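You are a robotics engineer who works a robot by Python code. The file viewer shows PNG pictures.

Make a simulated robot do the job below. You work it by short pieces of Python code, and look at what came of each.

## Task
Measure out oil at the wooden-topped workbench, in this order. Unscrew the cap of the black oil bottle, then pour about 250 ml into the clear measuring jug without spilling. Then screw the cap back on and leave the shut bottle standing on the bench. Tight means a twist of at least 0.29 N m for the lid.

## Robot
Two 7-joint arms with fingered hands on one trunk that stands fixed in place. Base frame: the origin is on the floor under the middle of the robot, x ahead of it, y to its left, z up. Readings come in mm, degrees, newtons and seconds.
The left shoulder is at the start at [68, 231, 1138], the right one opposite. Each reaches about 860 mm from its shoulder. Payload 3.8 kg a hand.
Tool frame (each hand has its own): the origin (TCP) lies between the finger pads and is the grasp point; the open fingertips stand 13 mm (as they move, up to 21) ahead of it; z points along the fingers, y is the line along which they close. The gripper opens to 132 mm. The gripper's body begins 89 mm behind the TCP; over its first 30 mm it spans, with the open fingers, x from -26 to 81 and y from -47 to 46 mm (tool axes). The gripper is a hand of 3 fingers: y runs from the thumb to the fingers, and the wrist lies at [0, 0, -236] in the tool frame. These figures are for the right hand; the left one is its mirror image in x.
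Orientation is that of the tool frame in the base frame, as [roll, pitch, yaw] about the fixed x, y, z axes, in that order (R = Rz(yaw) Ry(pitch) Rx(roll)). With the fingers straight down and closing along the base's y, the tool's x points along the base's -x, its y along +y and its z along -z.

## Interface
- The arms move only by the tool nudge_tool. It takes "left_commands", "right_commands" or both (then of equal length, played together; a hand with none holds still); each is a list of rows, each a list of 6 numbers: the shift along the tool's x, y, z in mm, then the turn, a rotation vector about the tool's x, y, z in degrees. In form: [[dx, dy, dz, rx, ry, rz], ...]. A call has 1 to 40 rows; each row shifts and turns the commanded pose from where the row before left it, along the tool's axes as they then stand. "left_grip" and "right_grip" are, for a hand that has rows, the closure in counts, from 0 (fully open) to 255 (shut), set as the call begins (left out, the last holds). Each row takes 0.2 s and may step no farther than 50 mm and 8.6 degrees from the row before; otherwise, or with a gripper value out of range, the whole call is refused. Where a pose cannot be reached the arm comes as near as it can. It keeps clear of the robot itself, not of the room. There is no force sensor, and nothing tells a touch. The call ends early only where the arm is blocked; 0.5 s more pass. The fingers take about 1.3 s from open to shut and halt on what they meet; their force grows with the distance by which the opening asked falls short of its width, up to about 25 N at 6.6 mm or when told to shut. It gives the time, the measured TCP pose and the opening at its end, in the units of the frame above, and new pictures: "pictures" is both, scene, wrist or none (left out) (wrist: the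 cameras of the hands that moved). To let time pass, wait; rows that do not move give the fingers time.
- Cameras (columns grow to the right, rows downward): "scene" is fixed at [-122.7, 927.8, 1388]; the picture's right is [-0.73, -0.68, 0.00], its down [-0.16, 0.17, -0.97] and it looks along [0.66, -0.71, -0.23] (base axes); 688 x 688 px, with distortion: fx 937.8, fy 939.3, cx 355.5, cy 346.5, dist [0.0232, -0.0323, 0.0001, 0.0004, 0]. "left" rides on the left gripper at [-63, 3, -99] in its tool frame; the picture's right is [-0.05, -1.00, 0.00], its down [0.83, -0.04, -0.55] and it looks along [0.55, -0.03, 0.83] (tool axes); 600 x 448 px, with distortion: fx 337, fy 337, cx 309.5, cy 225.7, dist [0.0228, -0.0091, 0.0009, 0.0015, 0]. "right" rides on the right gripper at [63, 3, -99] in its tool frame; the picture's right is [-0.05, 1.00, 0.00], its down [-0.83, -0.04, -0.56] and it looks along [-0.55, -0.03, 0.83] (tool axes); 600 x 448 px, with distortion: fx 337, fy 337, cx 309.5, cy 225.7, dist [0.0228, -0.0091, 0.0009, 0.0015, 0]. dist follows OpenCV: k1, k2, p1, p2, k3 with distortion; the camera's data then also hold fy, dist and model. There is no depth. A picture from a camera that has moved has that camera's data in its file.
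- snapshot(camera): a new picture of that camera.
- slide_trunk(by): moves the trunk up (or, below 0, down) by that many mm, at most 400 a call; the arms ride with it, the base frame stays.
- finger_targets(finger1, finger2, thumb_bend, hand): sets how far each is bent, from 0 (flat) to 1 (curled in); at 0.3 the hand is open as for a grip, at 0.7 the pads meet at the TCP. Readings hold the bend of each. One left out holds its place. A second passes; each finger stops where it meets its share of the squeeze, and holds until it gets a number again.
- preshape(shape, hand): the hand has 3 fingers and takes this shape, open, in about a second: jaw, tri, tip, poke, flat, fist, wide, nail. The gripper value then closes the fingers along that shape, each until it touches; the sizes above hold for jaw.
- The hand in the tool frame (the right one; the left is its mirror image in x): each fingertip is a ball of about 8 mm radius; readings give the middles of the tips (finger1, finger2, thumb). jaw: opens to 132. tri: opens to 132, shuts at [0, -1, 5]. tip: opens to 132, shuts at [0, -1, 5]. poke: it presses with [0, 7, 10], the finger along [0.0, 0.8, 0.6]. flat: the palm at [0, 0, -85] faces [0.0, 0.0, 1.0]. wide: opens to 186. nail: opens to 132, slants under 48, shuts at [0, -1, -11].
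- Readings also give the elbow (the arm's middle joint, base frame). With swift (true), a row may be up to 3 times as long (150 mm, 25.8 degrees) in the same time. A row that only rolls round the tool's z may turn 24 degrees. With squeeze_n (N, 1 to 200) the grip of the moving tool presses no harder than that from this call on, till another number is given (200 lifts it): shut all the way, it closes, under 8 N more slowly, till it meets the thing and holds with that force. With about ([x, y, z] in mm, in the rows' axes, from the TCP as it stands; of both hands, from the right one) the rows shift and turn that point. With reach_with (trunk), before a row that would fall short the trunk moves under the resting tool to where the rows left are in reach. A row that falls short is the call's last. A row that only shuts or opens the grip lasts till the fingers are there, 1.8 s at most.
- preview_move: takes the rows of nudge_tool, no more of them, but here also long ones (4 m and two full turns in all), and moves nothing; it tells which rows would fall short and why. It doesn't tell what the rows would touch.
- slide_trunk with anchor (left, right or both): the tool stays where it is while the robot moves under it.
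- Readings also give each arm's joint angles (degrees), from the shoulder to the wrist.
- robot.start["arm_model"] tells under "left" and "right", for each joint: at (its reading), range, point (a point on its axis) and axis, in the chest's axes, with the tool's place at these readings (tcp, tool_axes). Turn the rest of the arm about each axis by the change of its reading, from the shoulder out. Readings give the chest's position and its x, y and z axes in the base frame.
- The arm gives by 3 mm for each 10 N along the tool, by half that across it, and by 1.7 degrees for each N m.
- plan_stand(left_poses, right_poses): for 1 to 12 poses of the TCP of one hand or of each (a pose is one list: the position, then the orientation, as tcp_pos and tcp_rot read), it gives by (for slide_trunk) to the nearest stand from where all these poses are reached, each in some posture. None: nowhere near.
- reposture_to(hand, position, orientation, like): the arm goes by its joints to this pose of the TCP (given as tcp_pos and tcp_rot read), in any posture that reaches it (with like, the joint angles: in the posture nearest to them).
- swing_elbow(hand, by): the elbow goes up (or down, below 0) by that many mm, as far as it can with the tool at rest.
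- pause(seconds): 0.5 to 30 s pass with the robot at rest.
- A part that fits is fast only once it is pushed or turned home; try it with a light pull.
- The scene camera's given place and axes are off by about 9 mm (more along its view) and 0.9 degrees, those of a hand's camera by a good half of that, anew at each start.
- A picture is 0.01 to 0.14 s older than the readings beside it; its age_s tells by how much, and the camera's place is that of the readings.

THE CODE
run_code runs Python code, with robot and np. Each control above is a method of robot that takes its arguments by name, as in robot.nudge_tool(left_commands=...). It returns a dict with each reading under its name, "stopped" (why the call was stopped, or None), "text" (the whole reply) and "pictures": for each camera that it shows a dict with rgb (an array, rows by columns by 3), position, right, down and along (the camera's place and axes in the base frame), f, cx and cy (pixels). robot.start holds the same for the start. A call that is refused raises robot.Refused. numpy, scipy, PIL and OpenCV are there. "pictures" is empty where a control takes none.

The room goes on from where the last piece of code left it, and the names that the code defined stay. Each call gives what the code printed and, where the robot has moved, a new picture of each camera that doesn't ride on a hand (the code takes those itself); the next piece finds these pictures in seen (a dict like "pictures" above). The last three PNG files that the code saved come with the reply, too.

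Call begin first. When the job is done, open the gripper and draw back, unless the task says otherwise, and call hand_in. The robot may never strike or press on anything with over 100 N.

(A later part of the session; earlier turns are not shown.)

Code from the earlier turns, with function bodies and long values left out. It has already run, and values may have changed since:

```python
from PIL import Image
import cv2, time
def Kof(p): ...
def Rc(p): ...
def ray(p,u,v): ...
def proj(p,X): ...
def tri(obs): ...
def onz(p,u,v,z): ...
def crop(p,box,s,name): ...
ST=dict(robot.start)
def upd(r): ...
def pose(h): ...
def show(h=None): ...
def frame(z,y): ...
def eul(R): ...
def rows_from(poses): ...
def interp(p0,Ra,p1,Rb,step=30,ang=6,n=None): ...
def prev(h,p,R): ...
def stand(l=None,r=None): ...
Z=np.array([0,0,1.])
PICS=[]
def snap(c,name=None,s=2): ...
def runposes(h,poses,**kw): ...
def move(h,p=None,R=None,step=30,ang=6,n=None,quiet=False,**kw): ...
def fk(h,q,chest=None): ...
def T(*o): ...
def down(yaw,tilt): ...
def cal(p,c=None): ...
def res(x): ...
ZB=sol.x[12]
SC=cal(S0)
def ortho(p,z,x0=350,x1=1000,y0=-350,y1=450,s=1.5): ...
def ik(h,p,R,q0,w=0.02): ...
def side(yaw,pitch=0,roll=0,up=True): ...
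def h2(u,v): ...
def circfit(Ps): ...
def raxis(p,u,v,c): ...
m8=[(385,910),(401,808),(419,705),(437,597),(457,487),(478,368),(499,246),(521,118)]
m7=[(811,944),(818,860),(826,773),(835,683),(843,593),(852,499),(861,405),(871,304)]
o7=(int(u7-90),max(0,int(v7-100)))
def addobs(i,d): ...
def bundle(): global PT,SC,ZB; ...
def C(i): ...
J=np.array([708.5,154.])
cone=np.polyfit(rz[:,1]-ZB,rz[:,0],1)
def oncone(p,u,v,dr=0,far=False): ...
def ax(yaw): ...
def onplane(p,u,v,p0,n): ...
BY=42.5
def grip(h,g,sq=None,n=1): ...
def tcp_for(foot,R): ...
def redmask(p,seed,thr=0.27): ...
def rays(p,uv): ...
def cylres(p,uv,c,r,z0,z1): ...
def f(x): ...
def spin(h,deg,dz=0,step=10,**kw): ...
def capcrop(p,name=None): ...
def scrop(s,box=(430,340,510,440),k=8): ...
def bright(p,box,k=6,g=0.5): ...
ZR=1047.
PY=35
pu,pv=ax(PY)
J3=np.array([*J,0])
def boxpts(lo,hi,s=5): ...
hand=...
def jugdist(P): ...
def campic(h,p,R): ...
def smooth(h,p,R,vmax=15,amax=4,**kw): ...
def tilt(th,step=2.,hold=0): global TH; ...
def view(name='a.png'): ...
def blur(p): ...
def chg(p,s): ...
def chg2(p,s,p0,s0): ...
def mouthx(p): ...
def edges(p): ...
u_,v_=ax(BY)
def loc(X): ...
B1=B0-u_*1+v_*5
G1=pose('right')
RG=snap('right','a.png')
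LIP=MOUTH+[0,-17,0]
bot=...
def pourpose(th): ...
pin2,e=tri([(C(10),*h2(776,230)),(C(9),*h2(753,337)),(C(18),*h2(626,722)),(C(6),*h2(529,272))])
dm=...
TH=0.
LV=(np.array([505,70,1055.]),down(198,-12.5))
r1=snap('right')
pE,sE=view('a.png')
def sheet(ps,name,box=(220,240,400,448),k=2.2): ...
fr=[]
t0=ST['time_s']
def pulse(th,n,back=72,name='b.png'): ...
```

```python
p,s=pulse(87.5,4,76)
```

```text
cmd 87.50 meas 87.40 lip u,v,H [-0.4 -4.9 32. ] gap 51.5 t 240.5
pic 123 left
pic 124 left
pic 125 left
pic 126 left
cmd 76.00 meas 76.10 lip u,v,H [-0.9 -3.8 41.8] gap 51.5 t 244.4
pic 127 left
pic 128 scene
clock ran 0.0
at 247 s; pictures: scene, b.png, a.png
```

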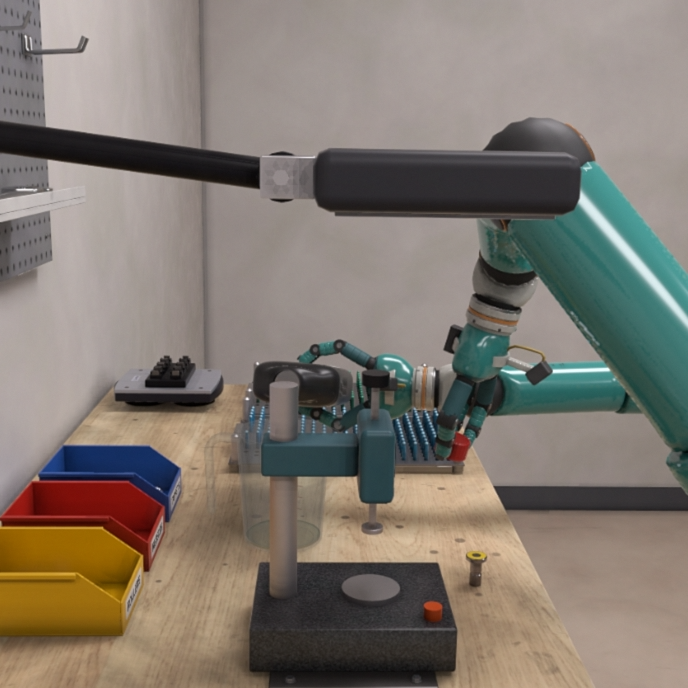

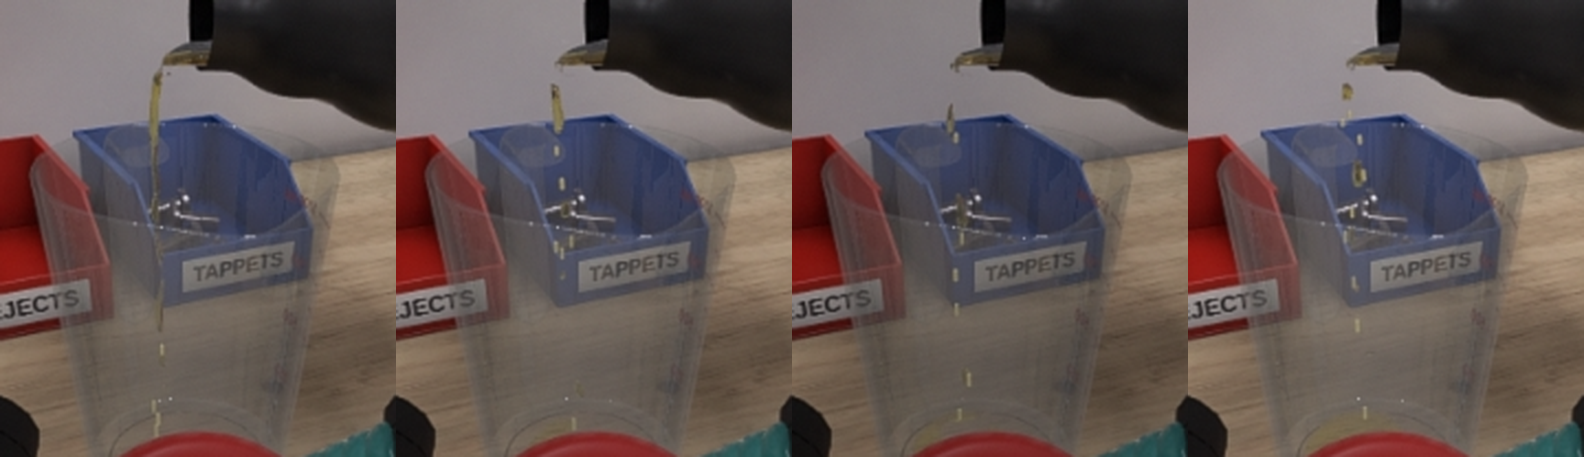

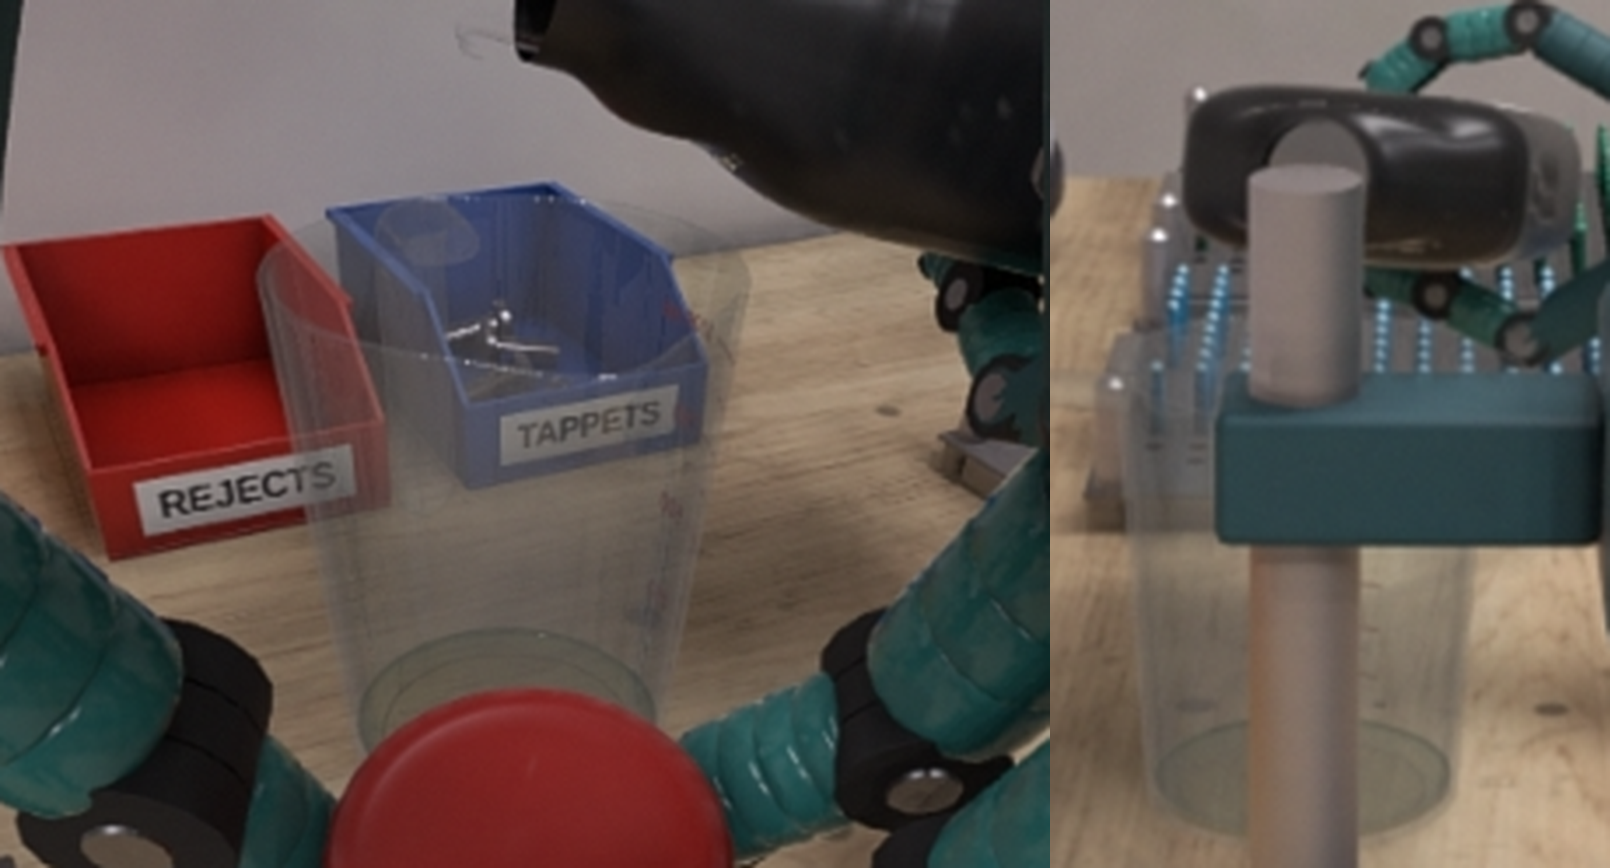

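```python
hs=[]
for a,b in zip(m8,m7):
    X=oncone(C(8),321+(a[0]+.5)/5-.5,72+(a[1]+.5)/5-.5);X2=oncone(C(7),o7[0]+(b[0]+.5)/6-.5,o7[1]+(b[1]+.5)/6-.5);hs.append((X[2]+X2[2])/2-ZB)
hs=np.array(hs);print(ZB,hs)
def vol(h): return float(np.interp(h,np.r_[hs[0]-17,hs],np.arange(9)*125))
def ringpts(h,dr=-2.5):
    a=np.linspace(0,2*np.pi,120);r=np.polyval(cone,h)+dr;return np.c_[J[0]+r*np.cos(a),J[1]+r*np.sin(a),np.full(120,ZB+h)]
def overlay(q,qc,box,k,levels,rot=False):
    im=np.array(Image.fromarray(q['rgb']).crop(box).resize(((box[2]-box[0])*k,(box[3]-box[1])*k),Image.LANCZOS))
    for h,col,dr in levels:
        uv=(proj(qc,ringpts(h,dr))-box[:2]+.5)*k-.5
        for x in uv[::2]: cv2.circle(im,(int(round(x[0])),int(round(x[1]))),1,col,-1)
    return im[::-1,::-1] if rot else im
def lv(p,s,levels=(),name='c.png'):
    L=[(0,(0,0,255),-9.8),(hs[0],(255,255,0),-2.5),(hs[1],(255,0,0),-2.5)]+[(h,(0,255,255),-2.5) for h in levels]
    a=overlay(p,cal(p),(255,230,385,320),7,L,True);b=overlay(s,SC,(235,485,335,555),9,L)
    Image.fromarray(np.hstack([a,b])).save(name)
lv(p,s)
X=oncone(cal(p),460-(510+.5)/3.5-.5,448-(629+.5)/3.5-.5,-2.5,True);print(X,X[2]-ZB,vol(X[2]-ZB))
```

```text
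901.1273799703238 [ 19.5  35.8  51.2  66.2  80.4  94.4 107.7 120.9]
[754.1 168.9 906.4] 5.238280849280159 20.06940776892751
at 247 s; pictures: c.png
```

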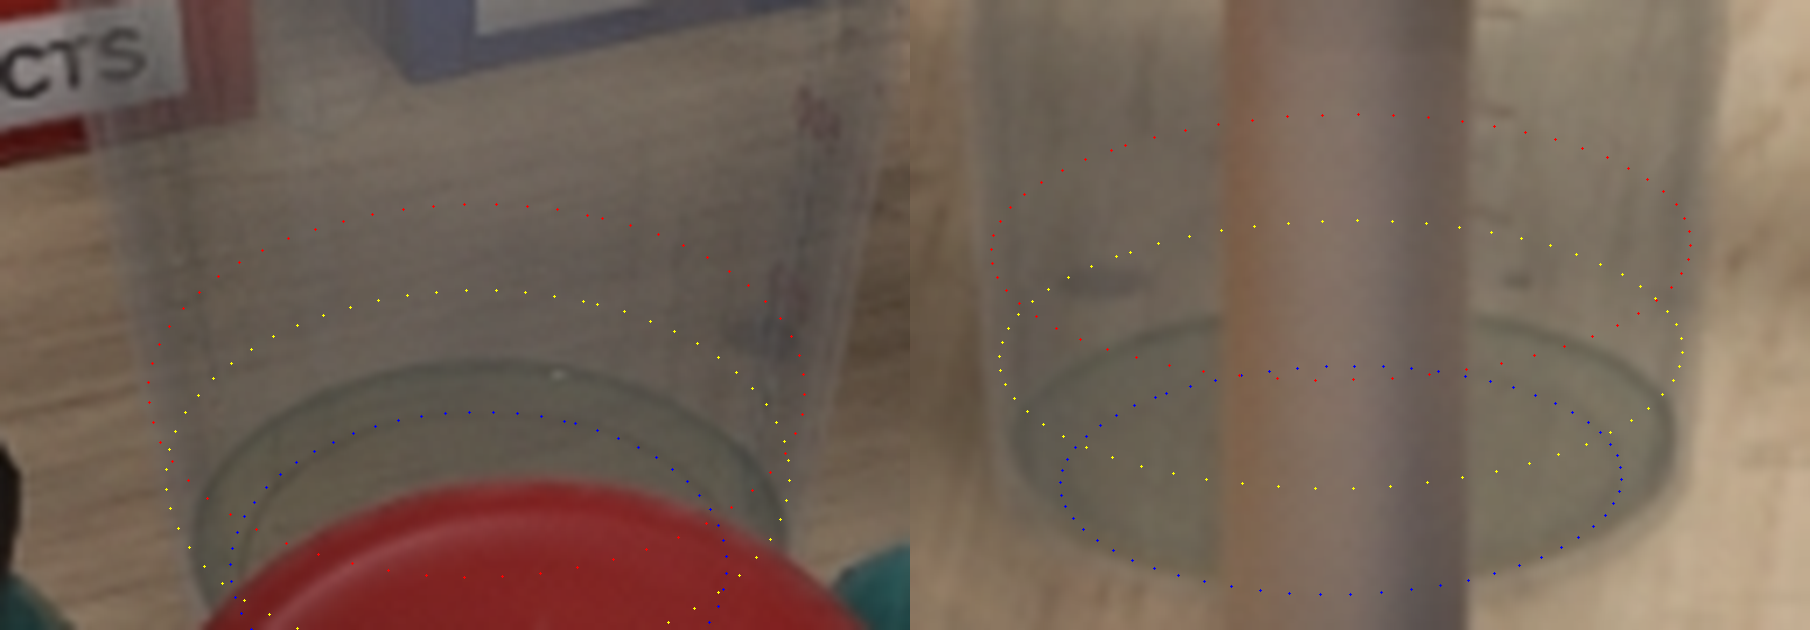

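```python
old=pourpose(TH)
def pourpose(th):
    back=np.interp(th,[0,30,50,65,73,100],[140,92,50,20,10,13])
    H=np.interp(th,[0,30,50,65,73,80,90,110],[105,98,74,55,45,36,28,28])
    R=side(PY,0,th);lip=J3-pv*back+Z*(ZR+H);return lip-R.apply(LIP),R
runposes('right',interp(*old,*pourpose(TH),n=4))
def level(p):
    # far edge of the oil surface, by darkness along rings
    g=cv2.GaussianBlur((p['rgb'].astype(np.float32)-pE['rgb'].astype(np.float32)*np.median(p['rgb'][330:350,200:250])/np.median(pE['rgb'][330:350,200:250]))[...,[0,2]].mean(2),(0,0),.6)
    H=np.arange(2,60,.25);v=[]
    for h in H:
        P_=ringpts(h);a=np.degrees(np.arctan2(P_[:,1]-J[1],P_[:,0]-J[0]));uv=proj(cal(p),P_[(a>-10)&(a<50)]).astype(np.float32)
        v.append(cv2.remap(g,uv[None,:,0],uv[None,:,1],cv2.INTER_LINEAR).mean())
    d=np.gradient(np.array(v));h=H[np.argmax(d)];return h,round(vol(h)),round(float(d.max()),2)
print(level(p))
p,s=pulse(90.5,6,78);print(level(p));lv(p,s,[level(p)[0]])
```

```text
(np.float64(6.0), 26, 1.25)
cmd 90.50 meas 90.50 lip u,v,H [ -1.9 -11.4  29.2] gap 51.5 t 249.7
pic 129 left
pic 130 left
pic 131 left
pic 132 left
pic 133 left
pic 134 left
cmd 78.00 meas 78.00 lip u,v,H [ -2.5 -10.8  39.2] gap 51.5 t 255.2
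pic 135 left
pic 136 scene
clock ran 0.0
(np.float64(16.5), 103, 1.48)
at 257 s; pictures: scene, b.png, a.png, c.png
```

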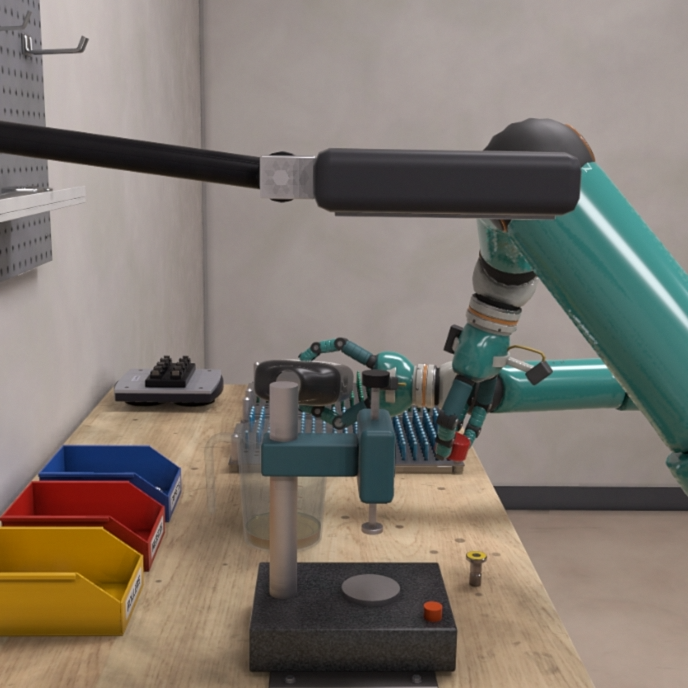

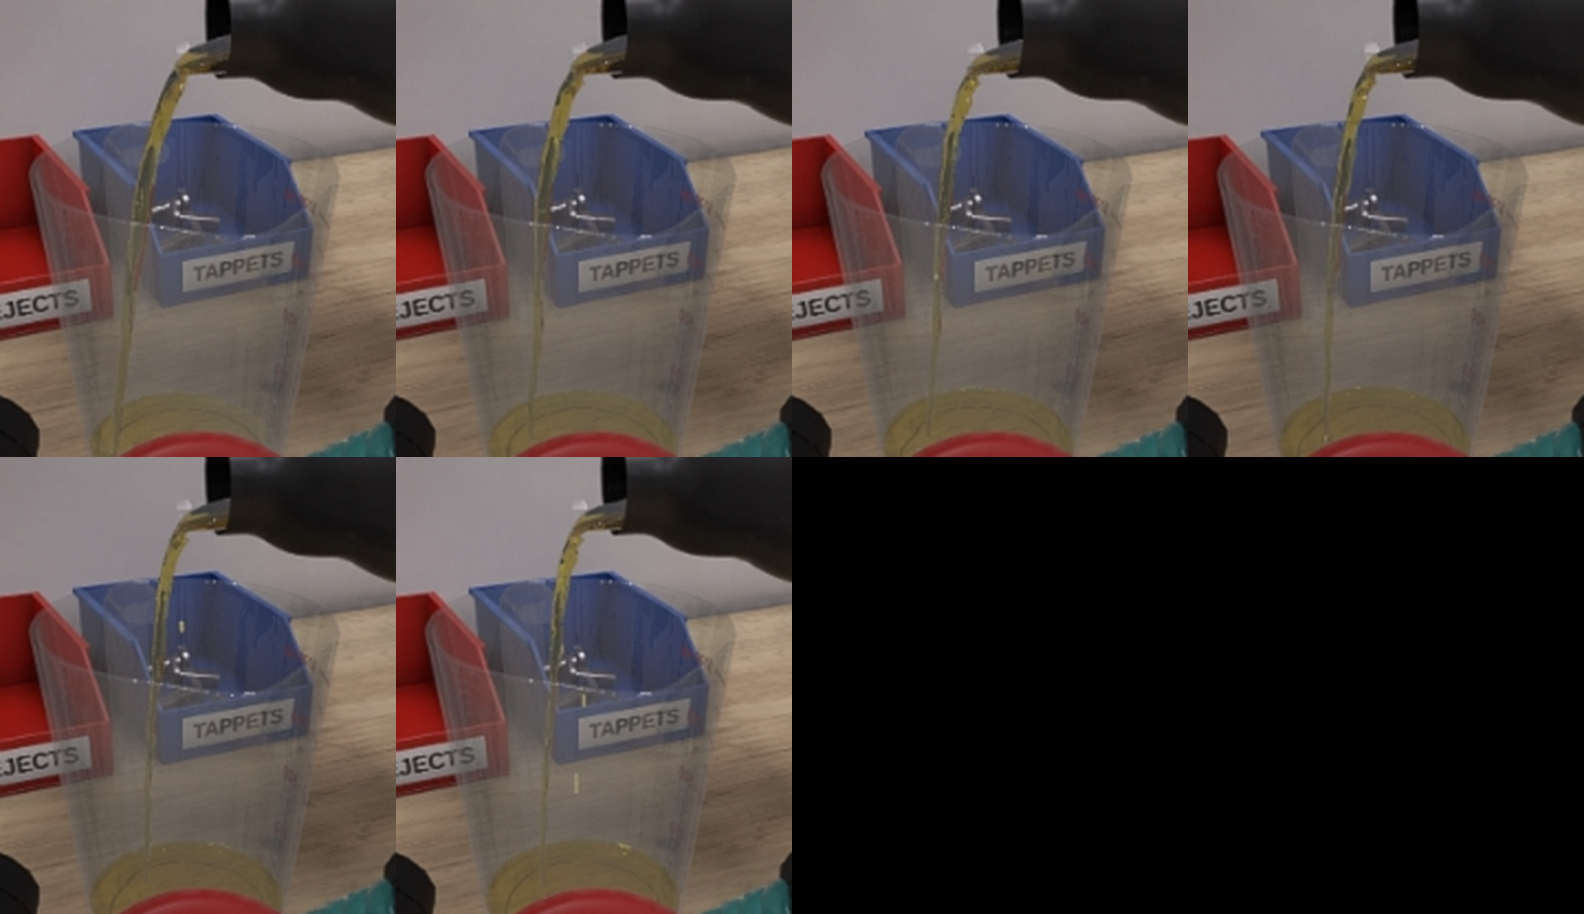

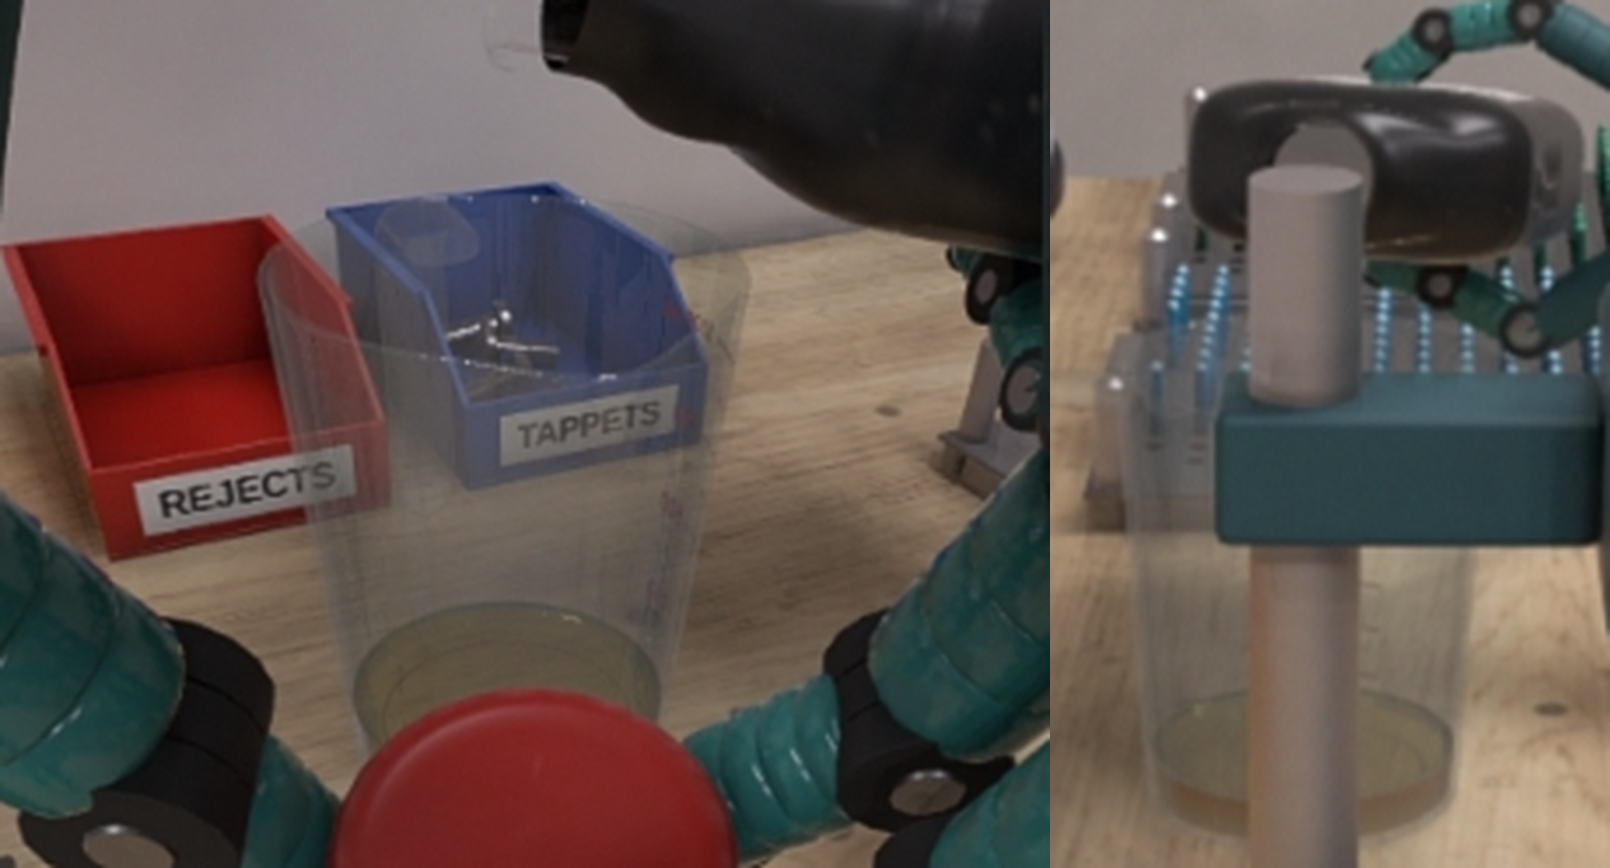

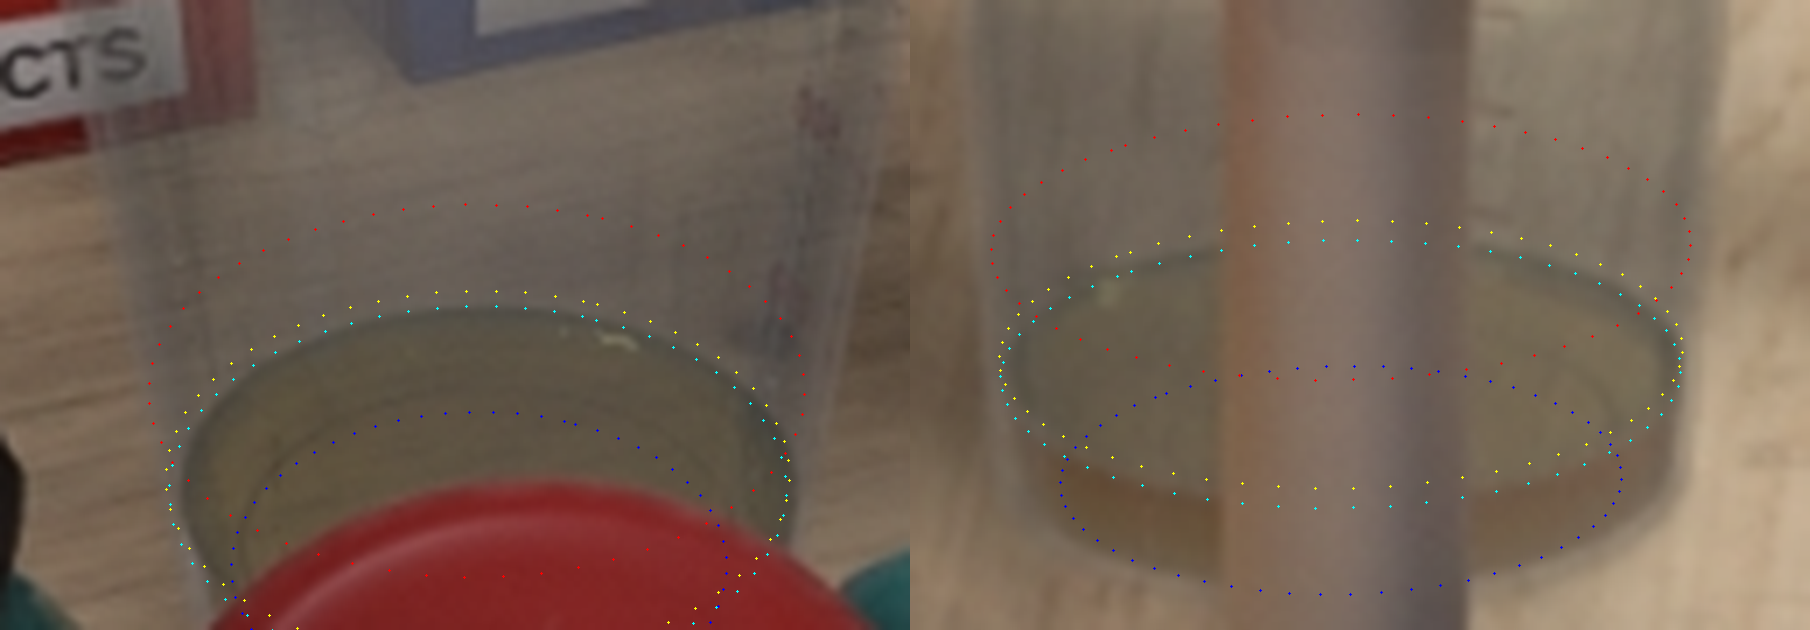

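```python
old=pourpose(TH)
def pourpose(th):
    back=np.interp(th,[0,30,50,65,73,80,90,100],[140,92,50,20,10,12,18,20])
    H=np.interp(th,[0,30,50,65,73,80,90,110],[105,98,74,55,45,36,28,28])
    R=side(PY,0,th);lip=J3-pv*back+Z*(ZR+H);return lip-R.apply(LIP),R
runposes('right',interp(*old,*pourpose(TH),n=2))
p,s=pulse(93,6,80);print(level(p));lv(p,s,[level(p)[0]])
```

```text
cmd 93.00 meas 93.10 lip u,v,H [ -0.1 -18.4  30. ] gap 51.5 t 259.8
pic 137 left
pic 138 left
pic 139 left
pic 140 left
pic 141 left
pic 142 left
cmd 80.00 meas 79.90 lip u,v,H [ -1.6 -12.9  38.7] gap 51.5 t 264.9
pic 143 left
pic 144 scene
clock ran 0.0
(np.float64(29.75), 203, 1.35)
at 267 s; pictures: scene, b.png, a.png, c.png
```

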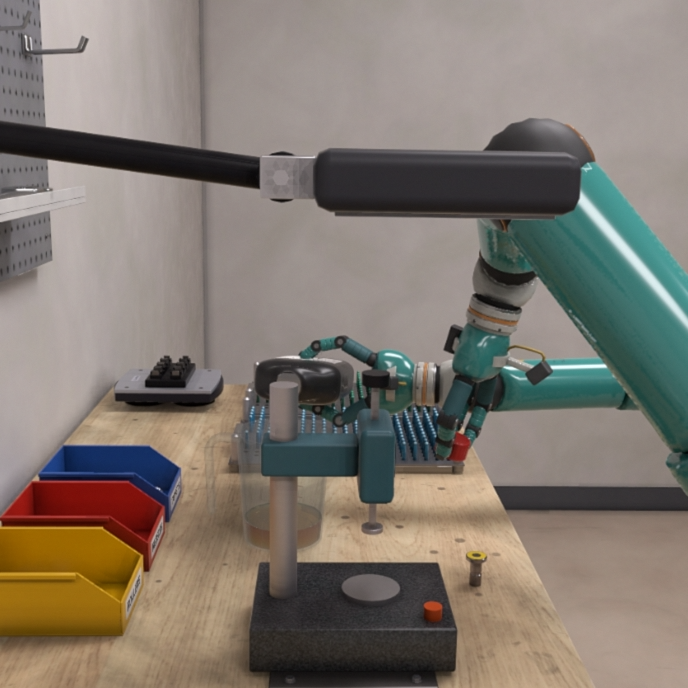

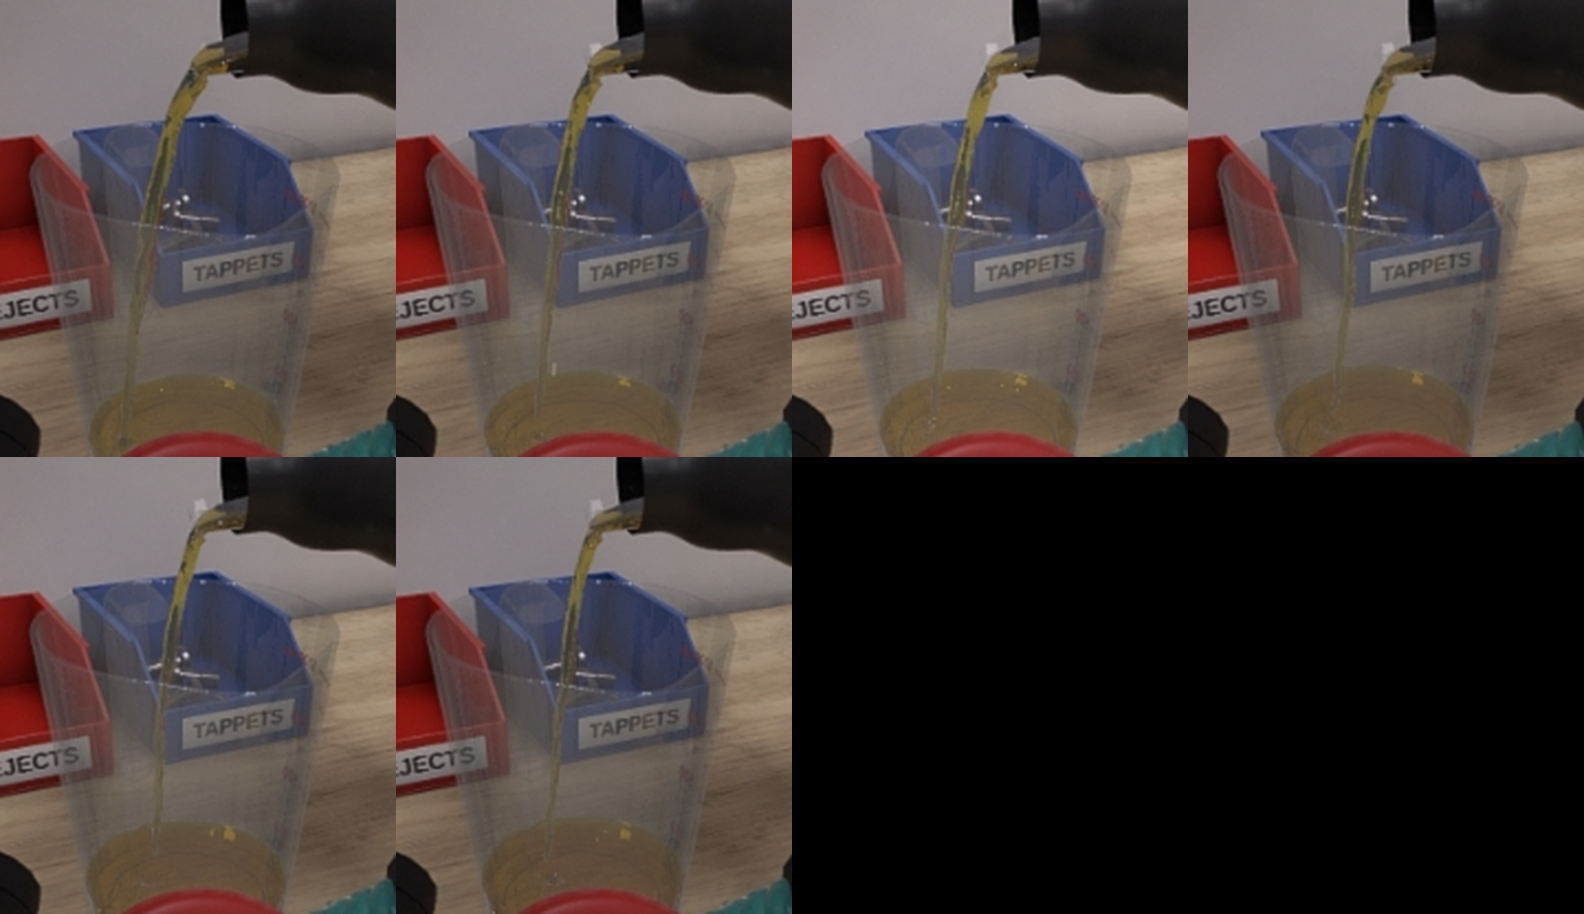

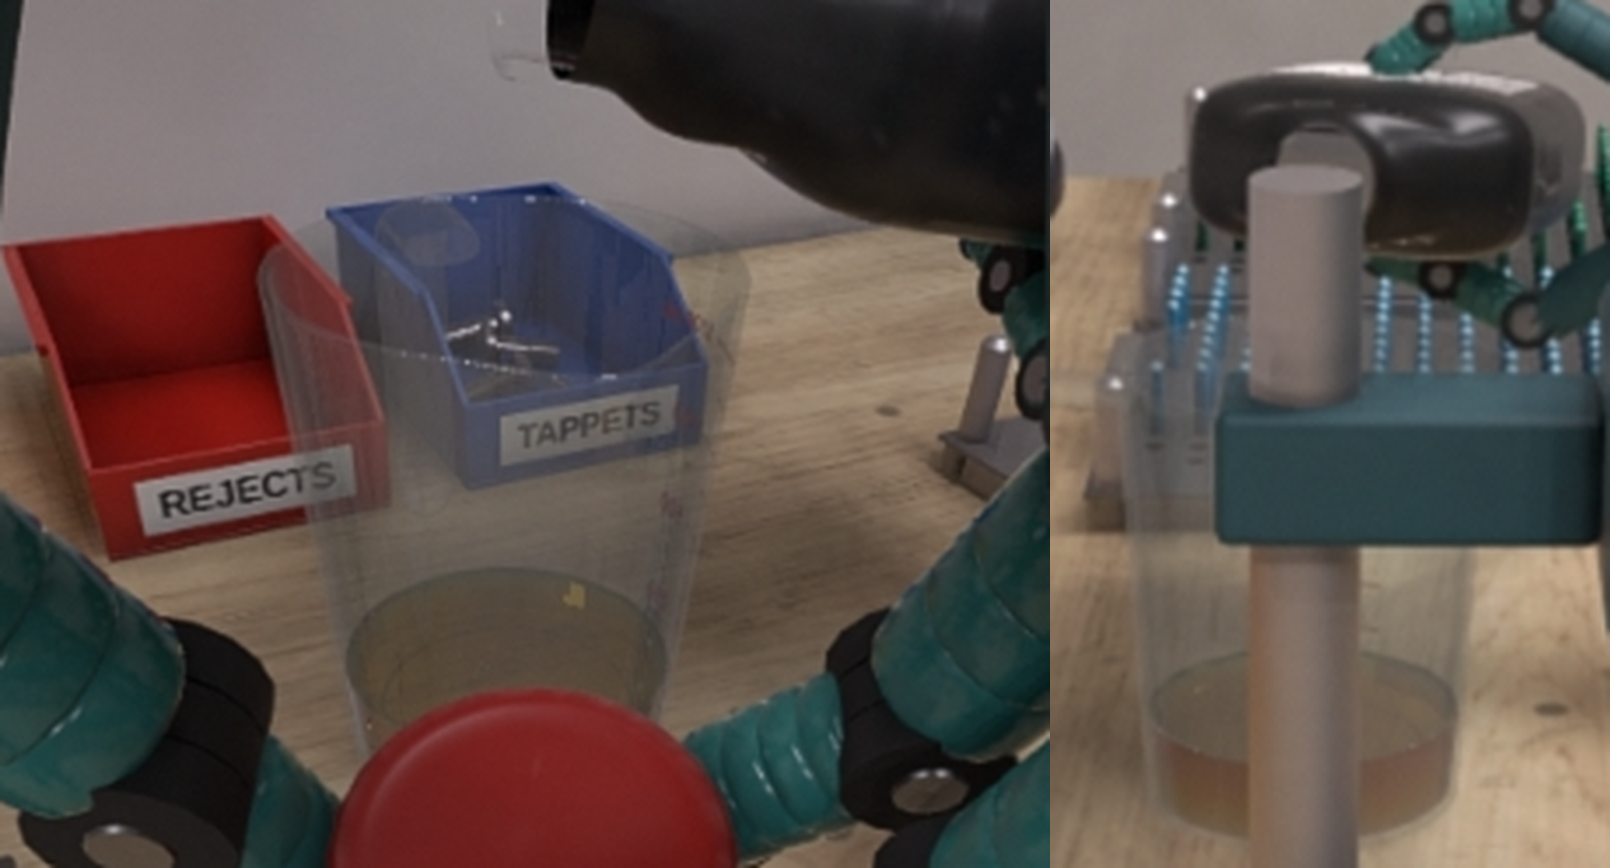

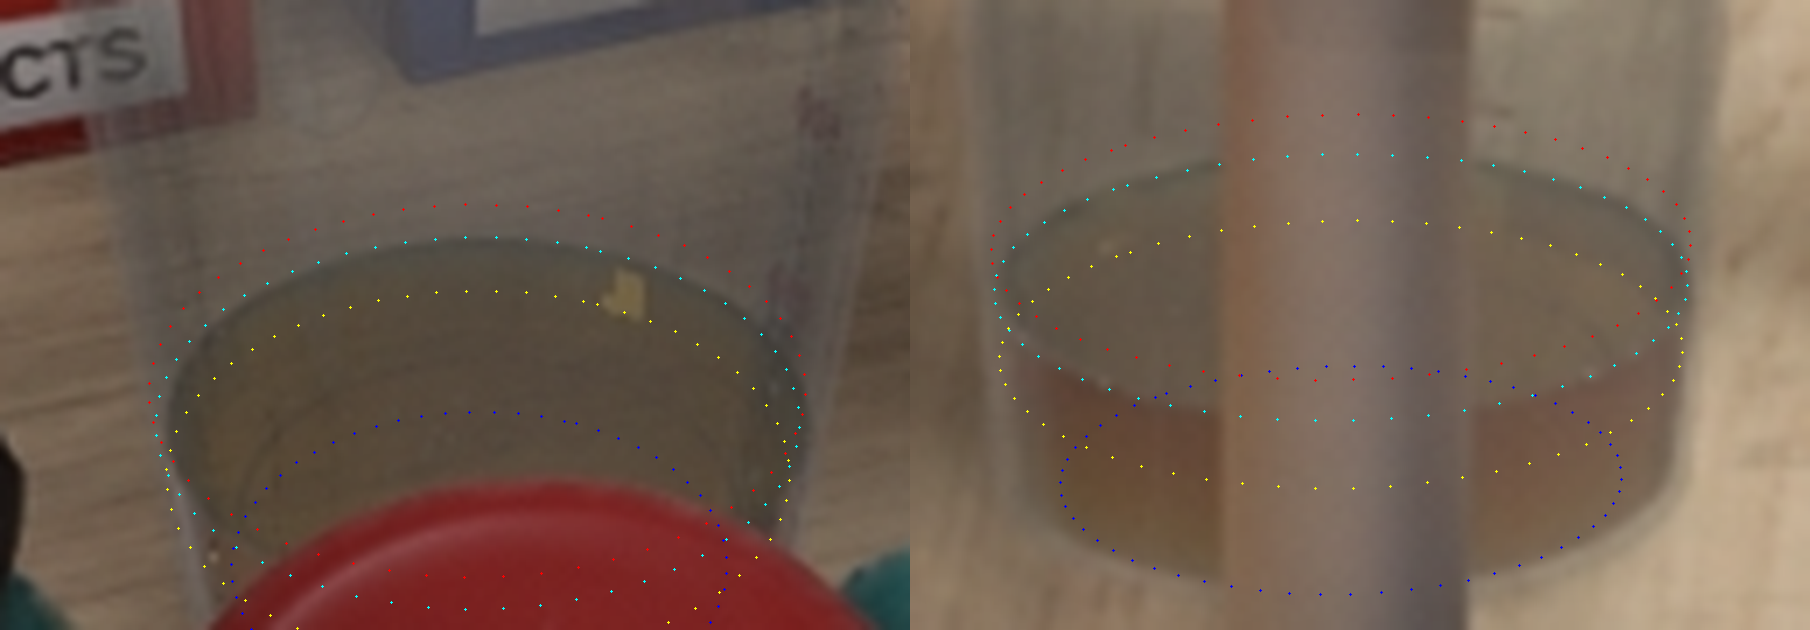

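```python
print([level(PICS[i])[1] for i in range(137,143)])
p,s=pulse(93.5,5,80);print(level(p));lv(p,s,[level(p)[0]])
```

```text
[112, 123, 140, 156, 165, 184]
cmd 93.50 meas 93.60 lip u,v,H [ -2.4 -17.5  29.4] gap 51.5 t 268.7
pic 145 left
pic 146 left
pic 147 left
pic 148 left
pic 149 left
cmd 80.00 meas 80.00 lip u,v,H [ -1.8 -11.5  35.5] gap 51.5 t 273.4
pic 150 left
pic 151 scene
clock ran 0.0
(np.float64(35.5), 247, 1.56)
at 275 s; pictures: scene, b.png, a.png, c.png
```

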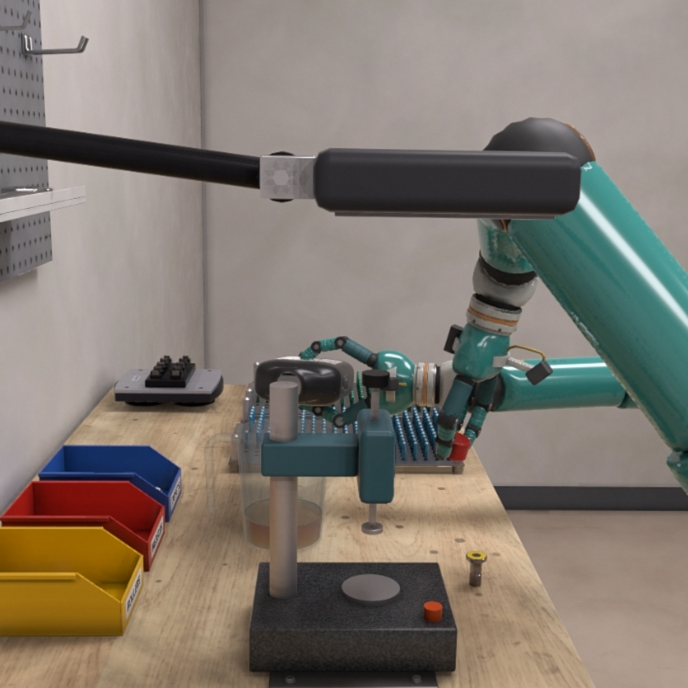

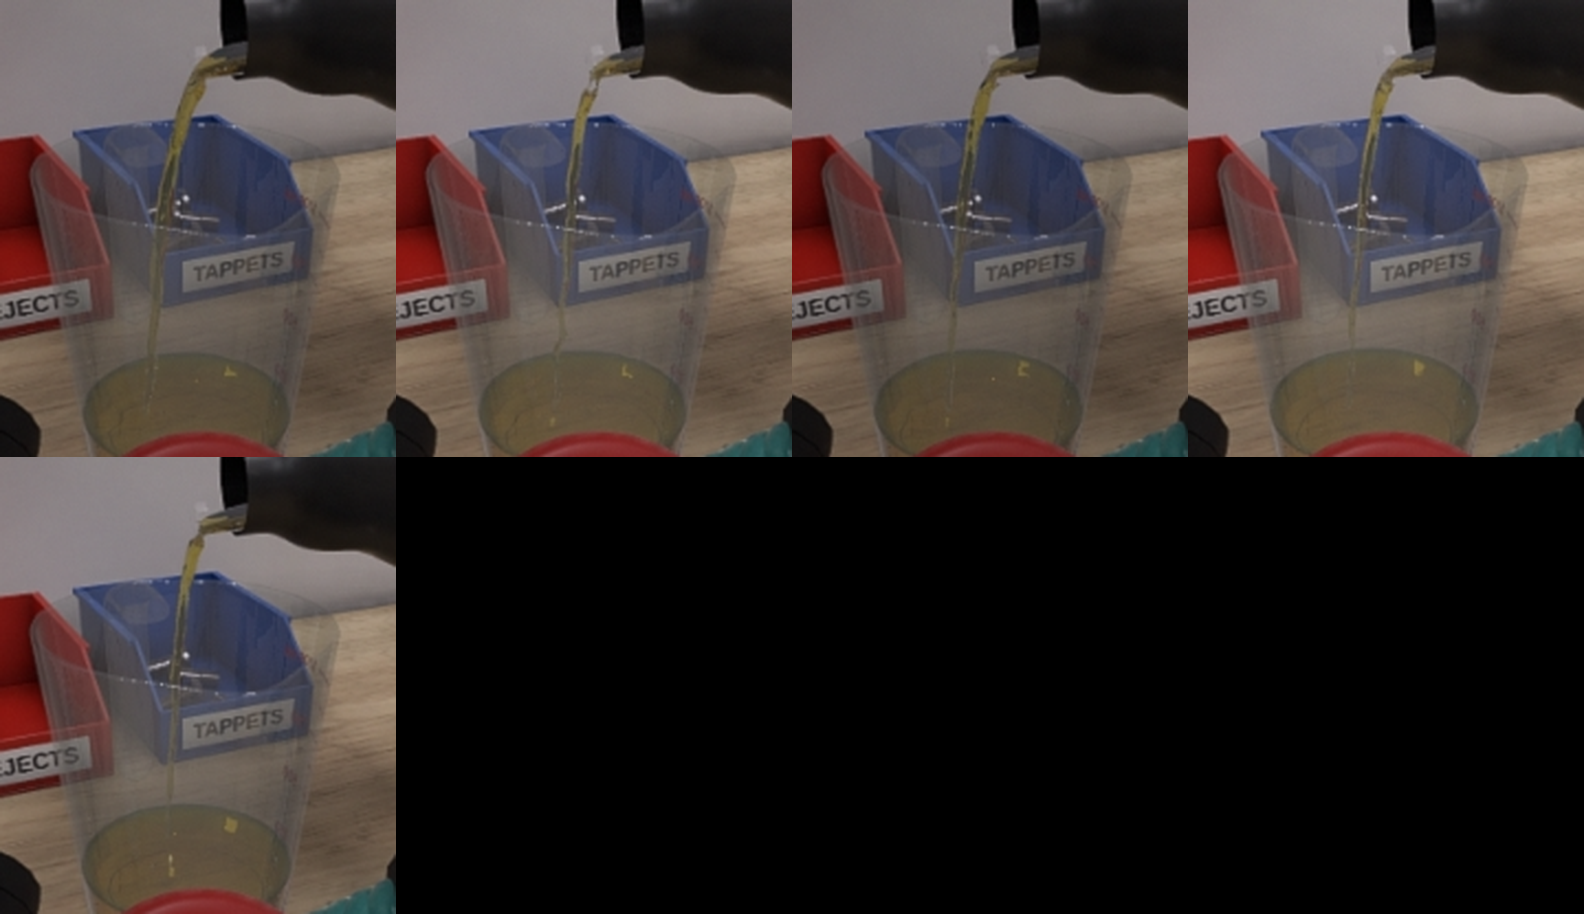

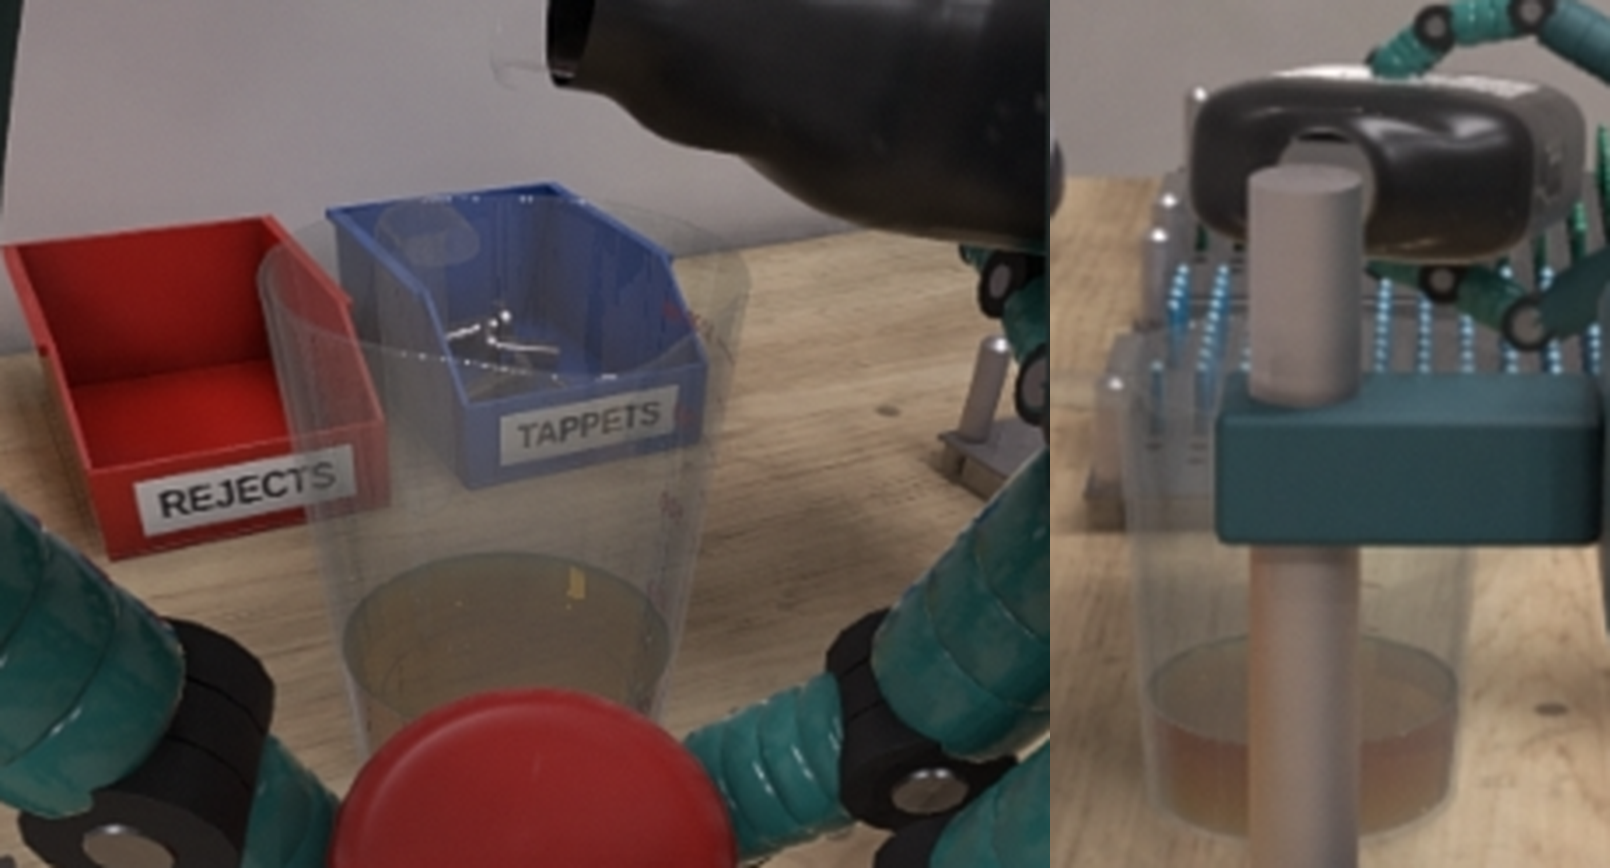

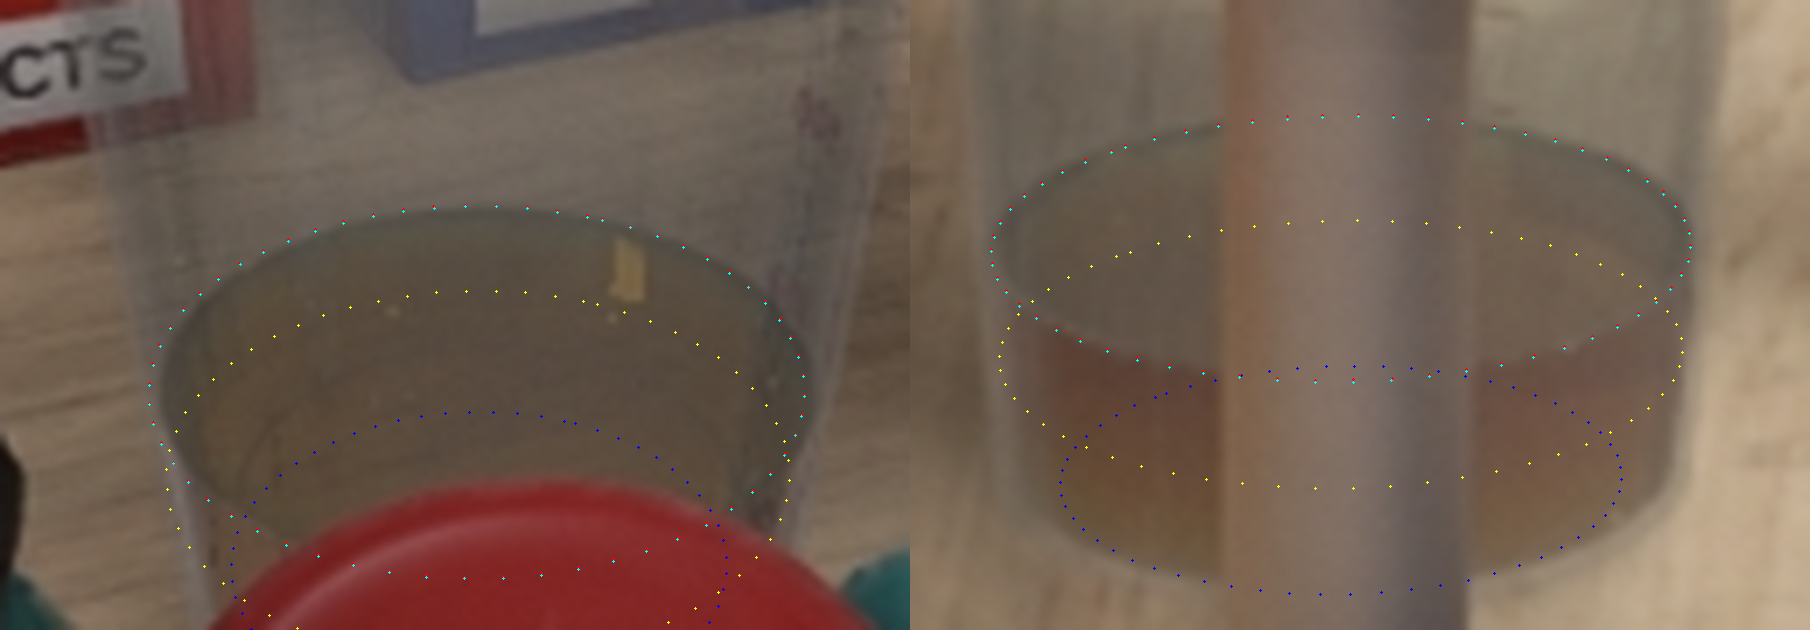

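```python
tilt(70,2.0);upd(robot.pause(seconds=3))
tilt(0,2.5,3)
smooth('right',B1-u_*5+Z*92,side(BY),10)
pr_=snap('right','a.png');crop(pr_,(0,150,150,330),6,'b.png')
```

```text
cmd 70.00 meas 69.70 lip u,v,H [ -0.7 -13.6  50.6] gap 51.5 t 276.9
cmd 0.00 meas 0.30 lip u,v,H [  -1.9 -139.3  105.9] gap 51.4 t 286.1
right err [2.2 0.4 0.5] [ 0.   0.2 -0.3]
right [773.9, -14.9, 993.6] [-130.6, -89.8, -7.2] gap 51.4 q [82.2, 41.6, -54.1, 70.3, 21.7, 0.4, 137.4] el [356.7, -351.3, 1004.7] t 288.2
pic 152 right
at 288 s; pictures: scene, a.png, b.png
```

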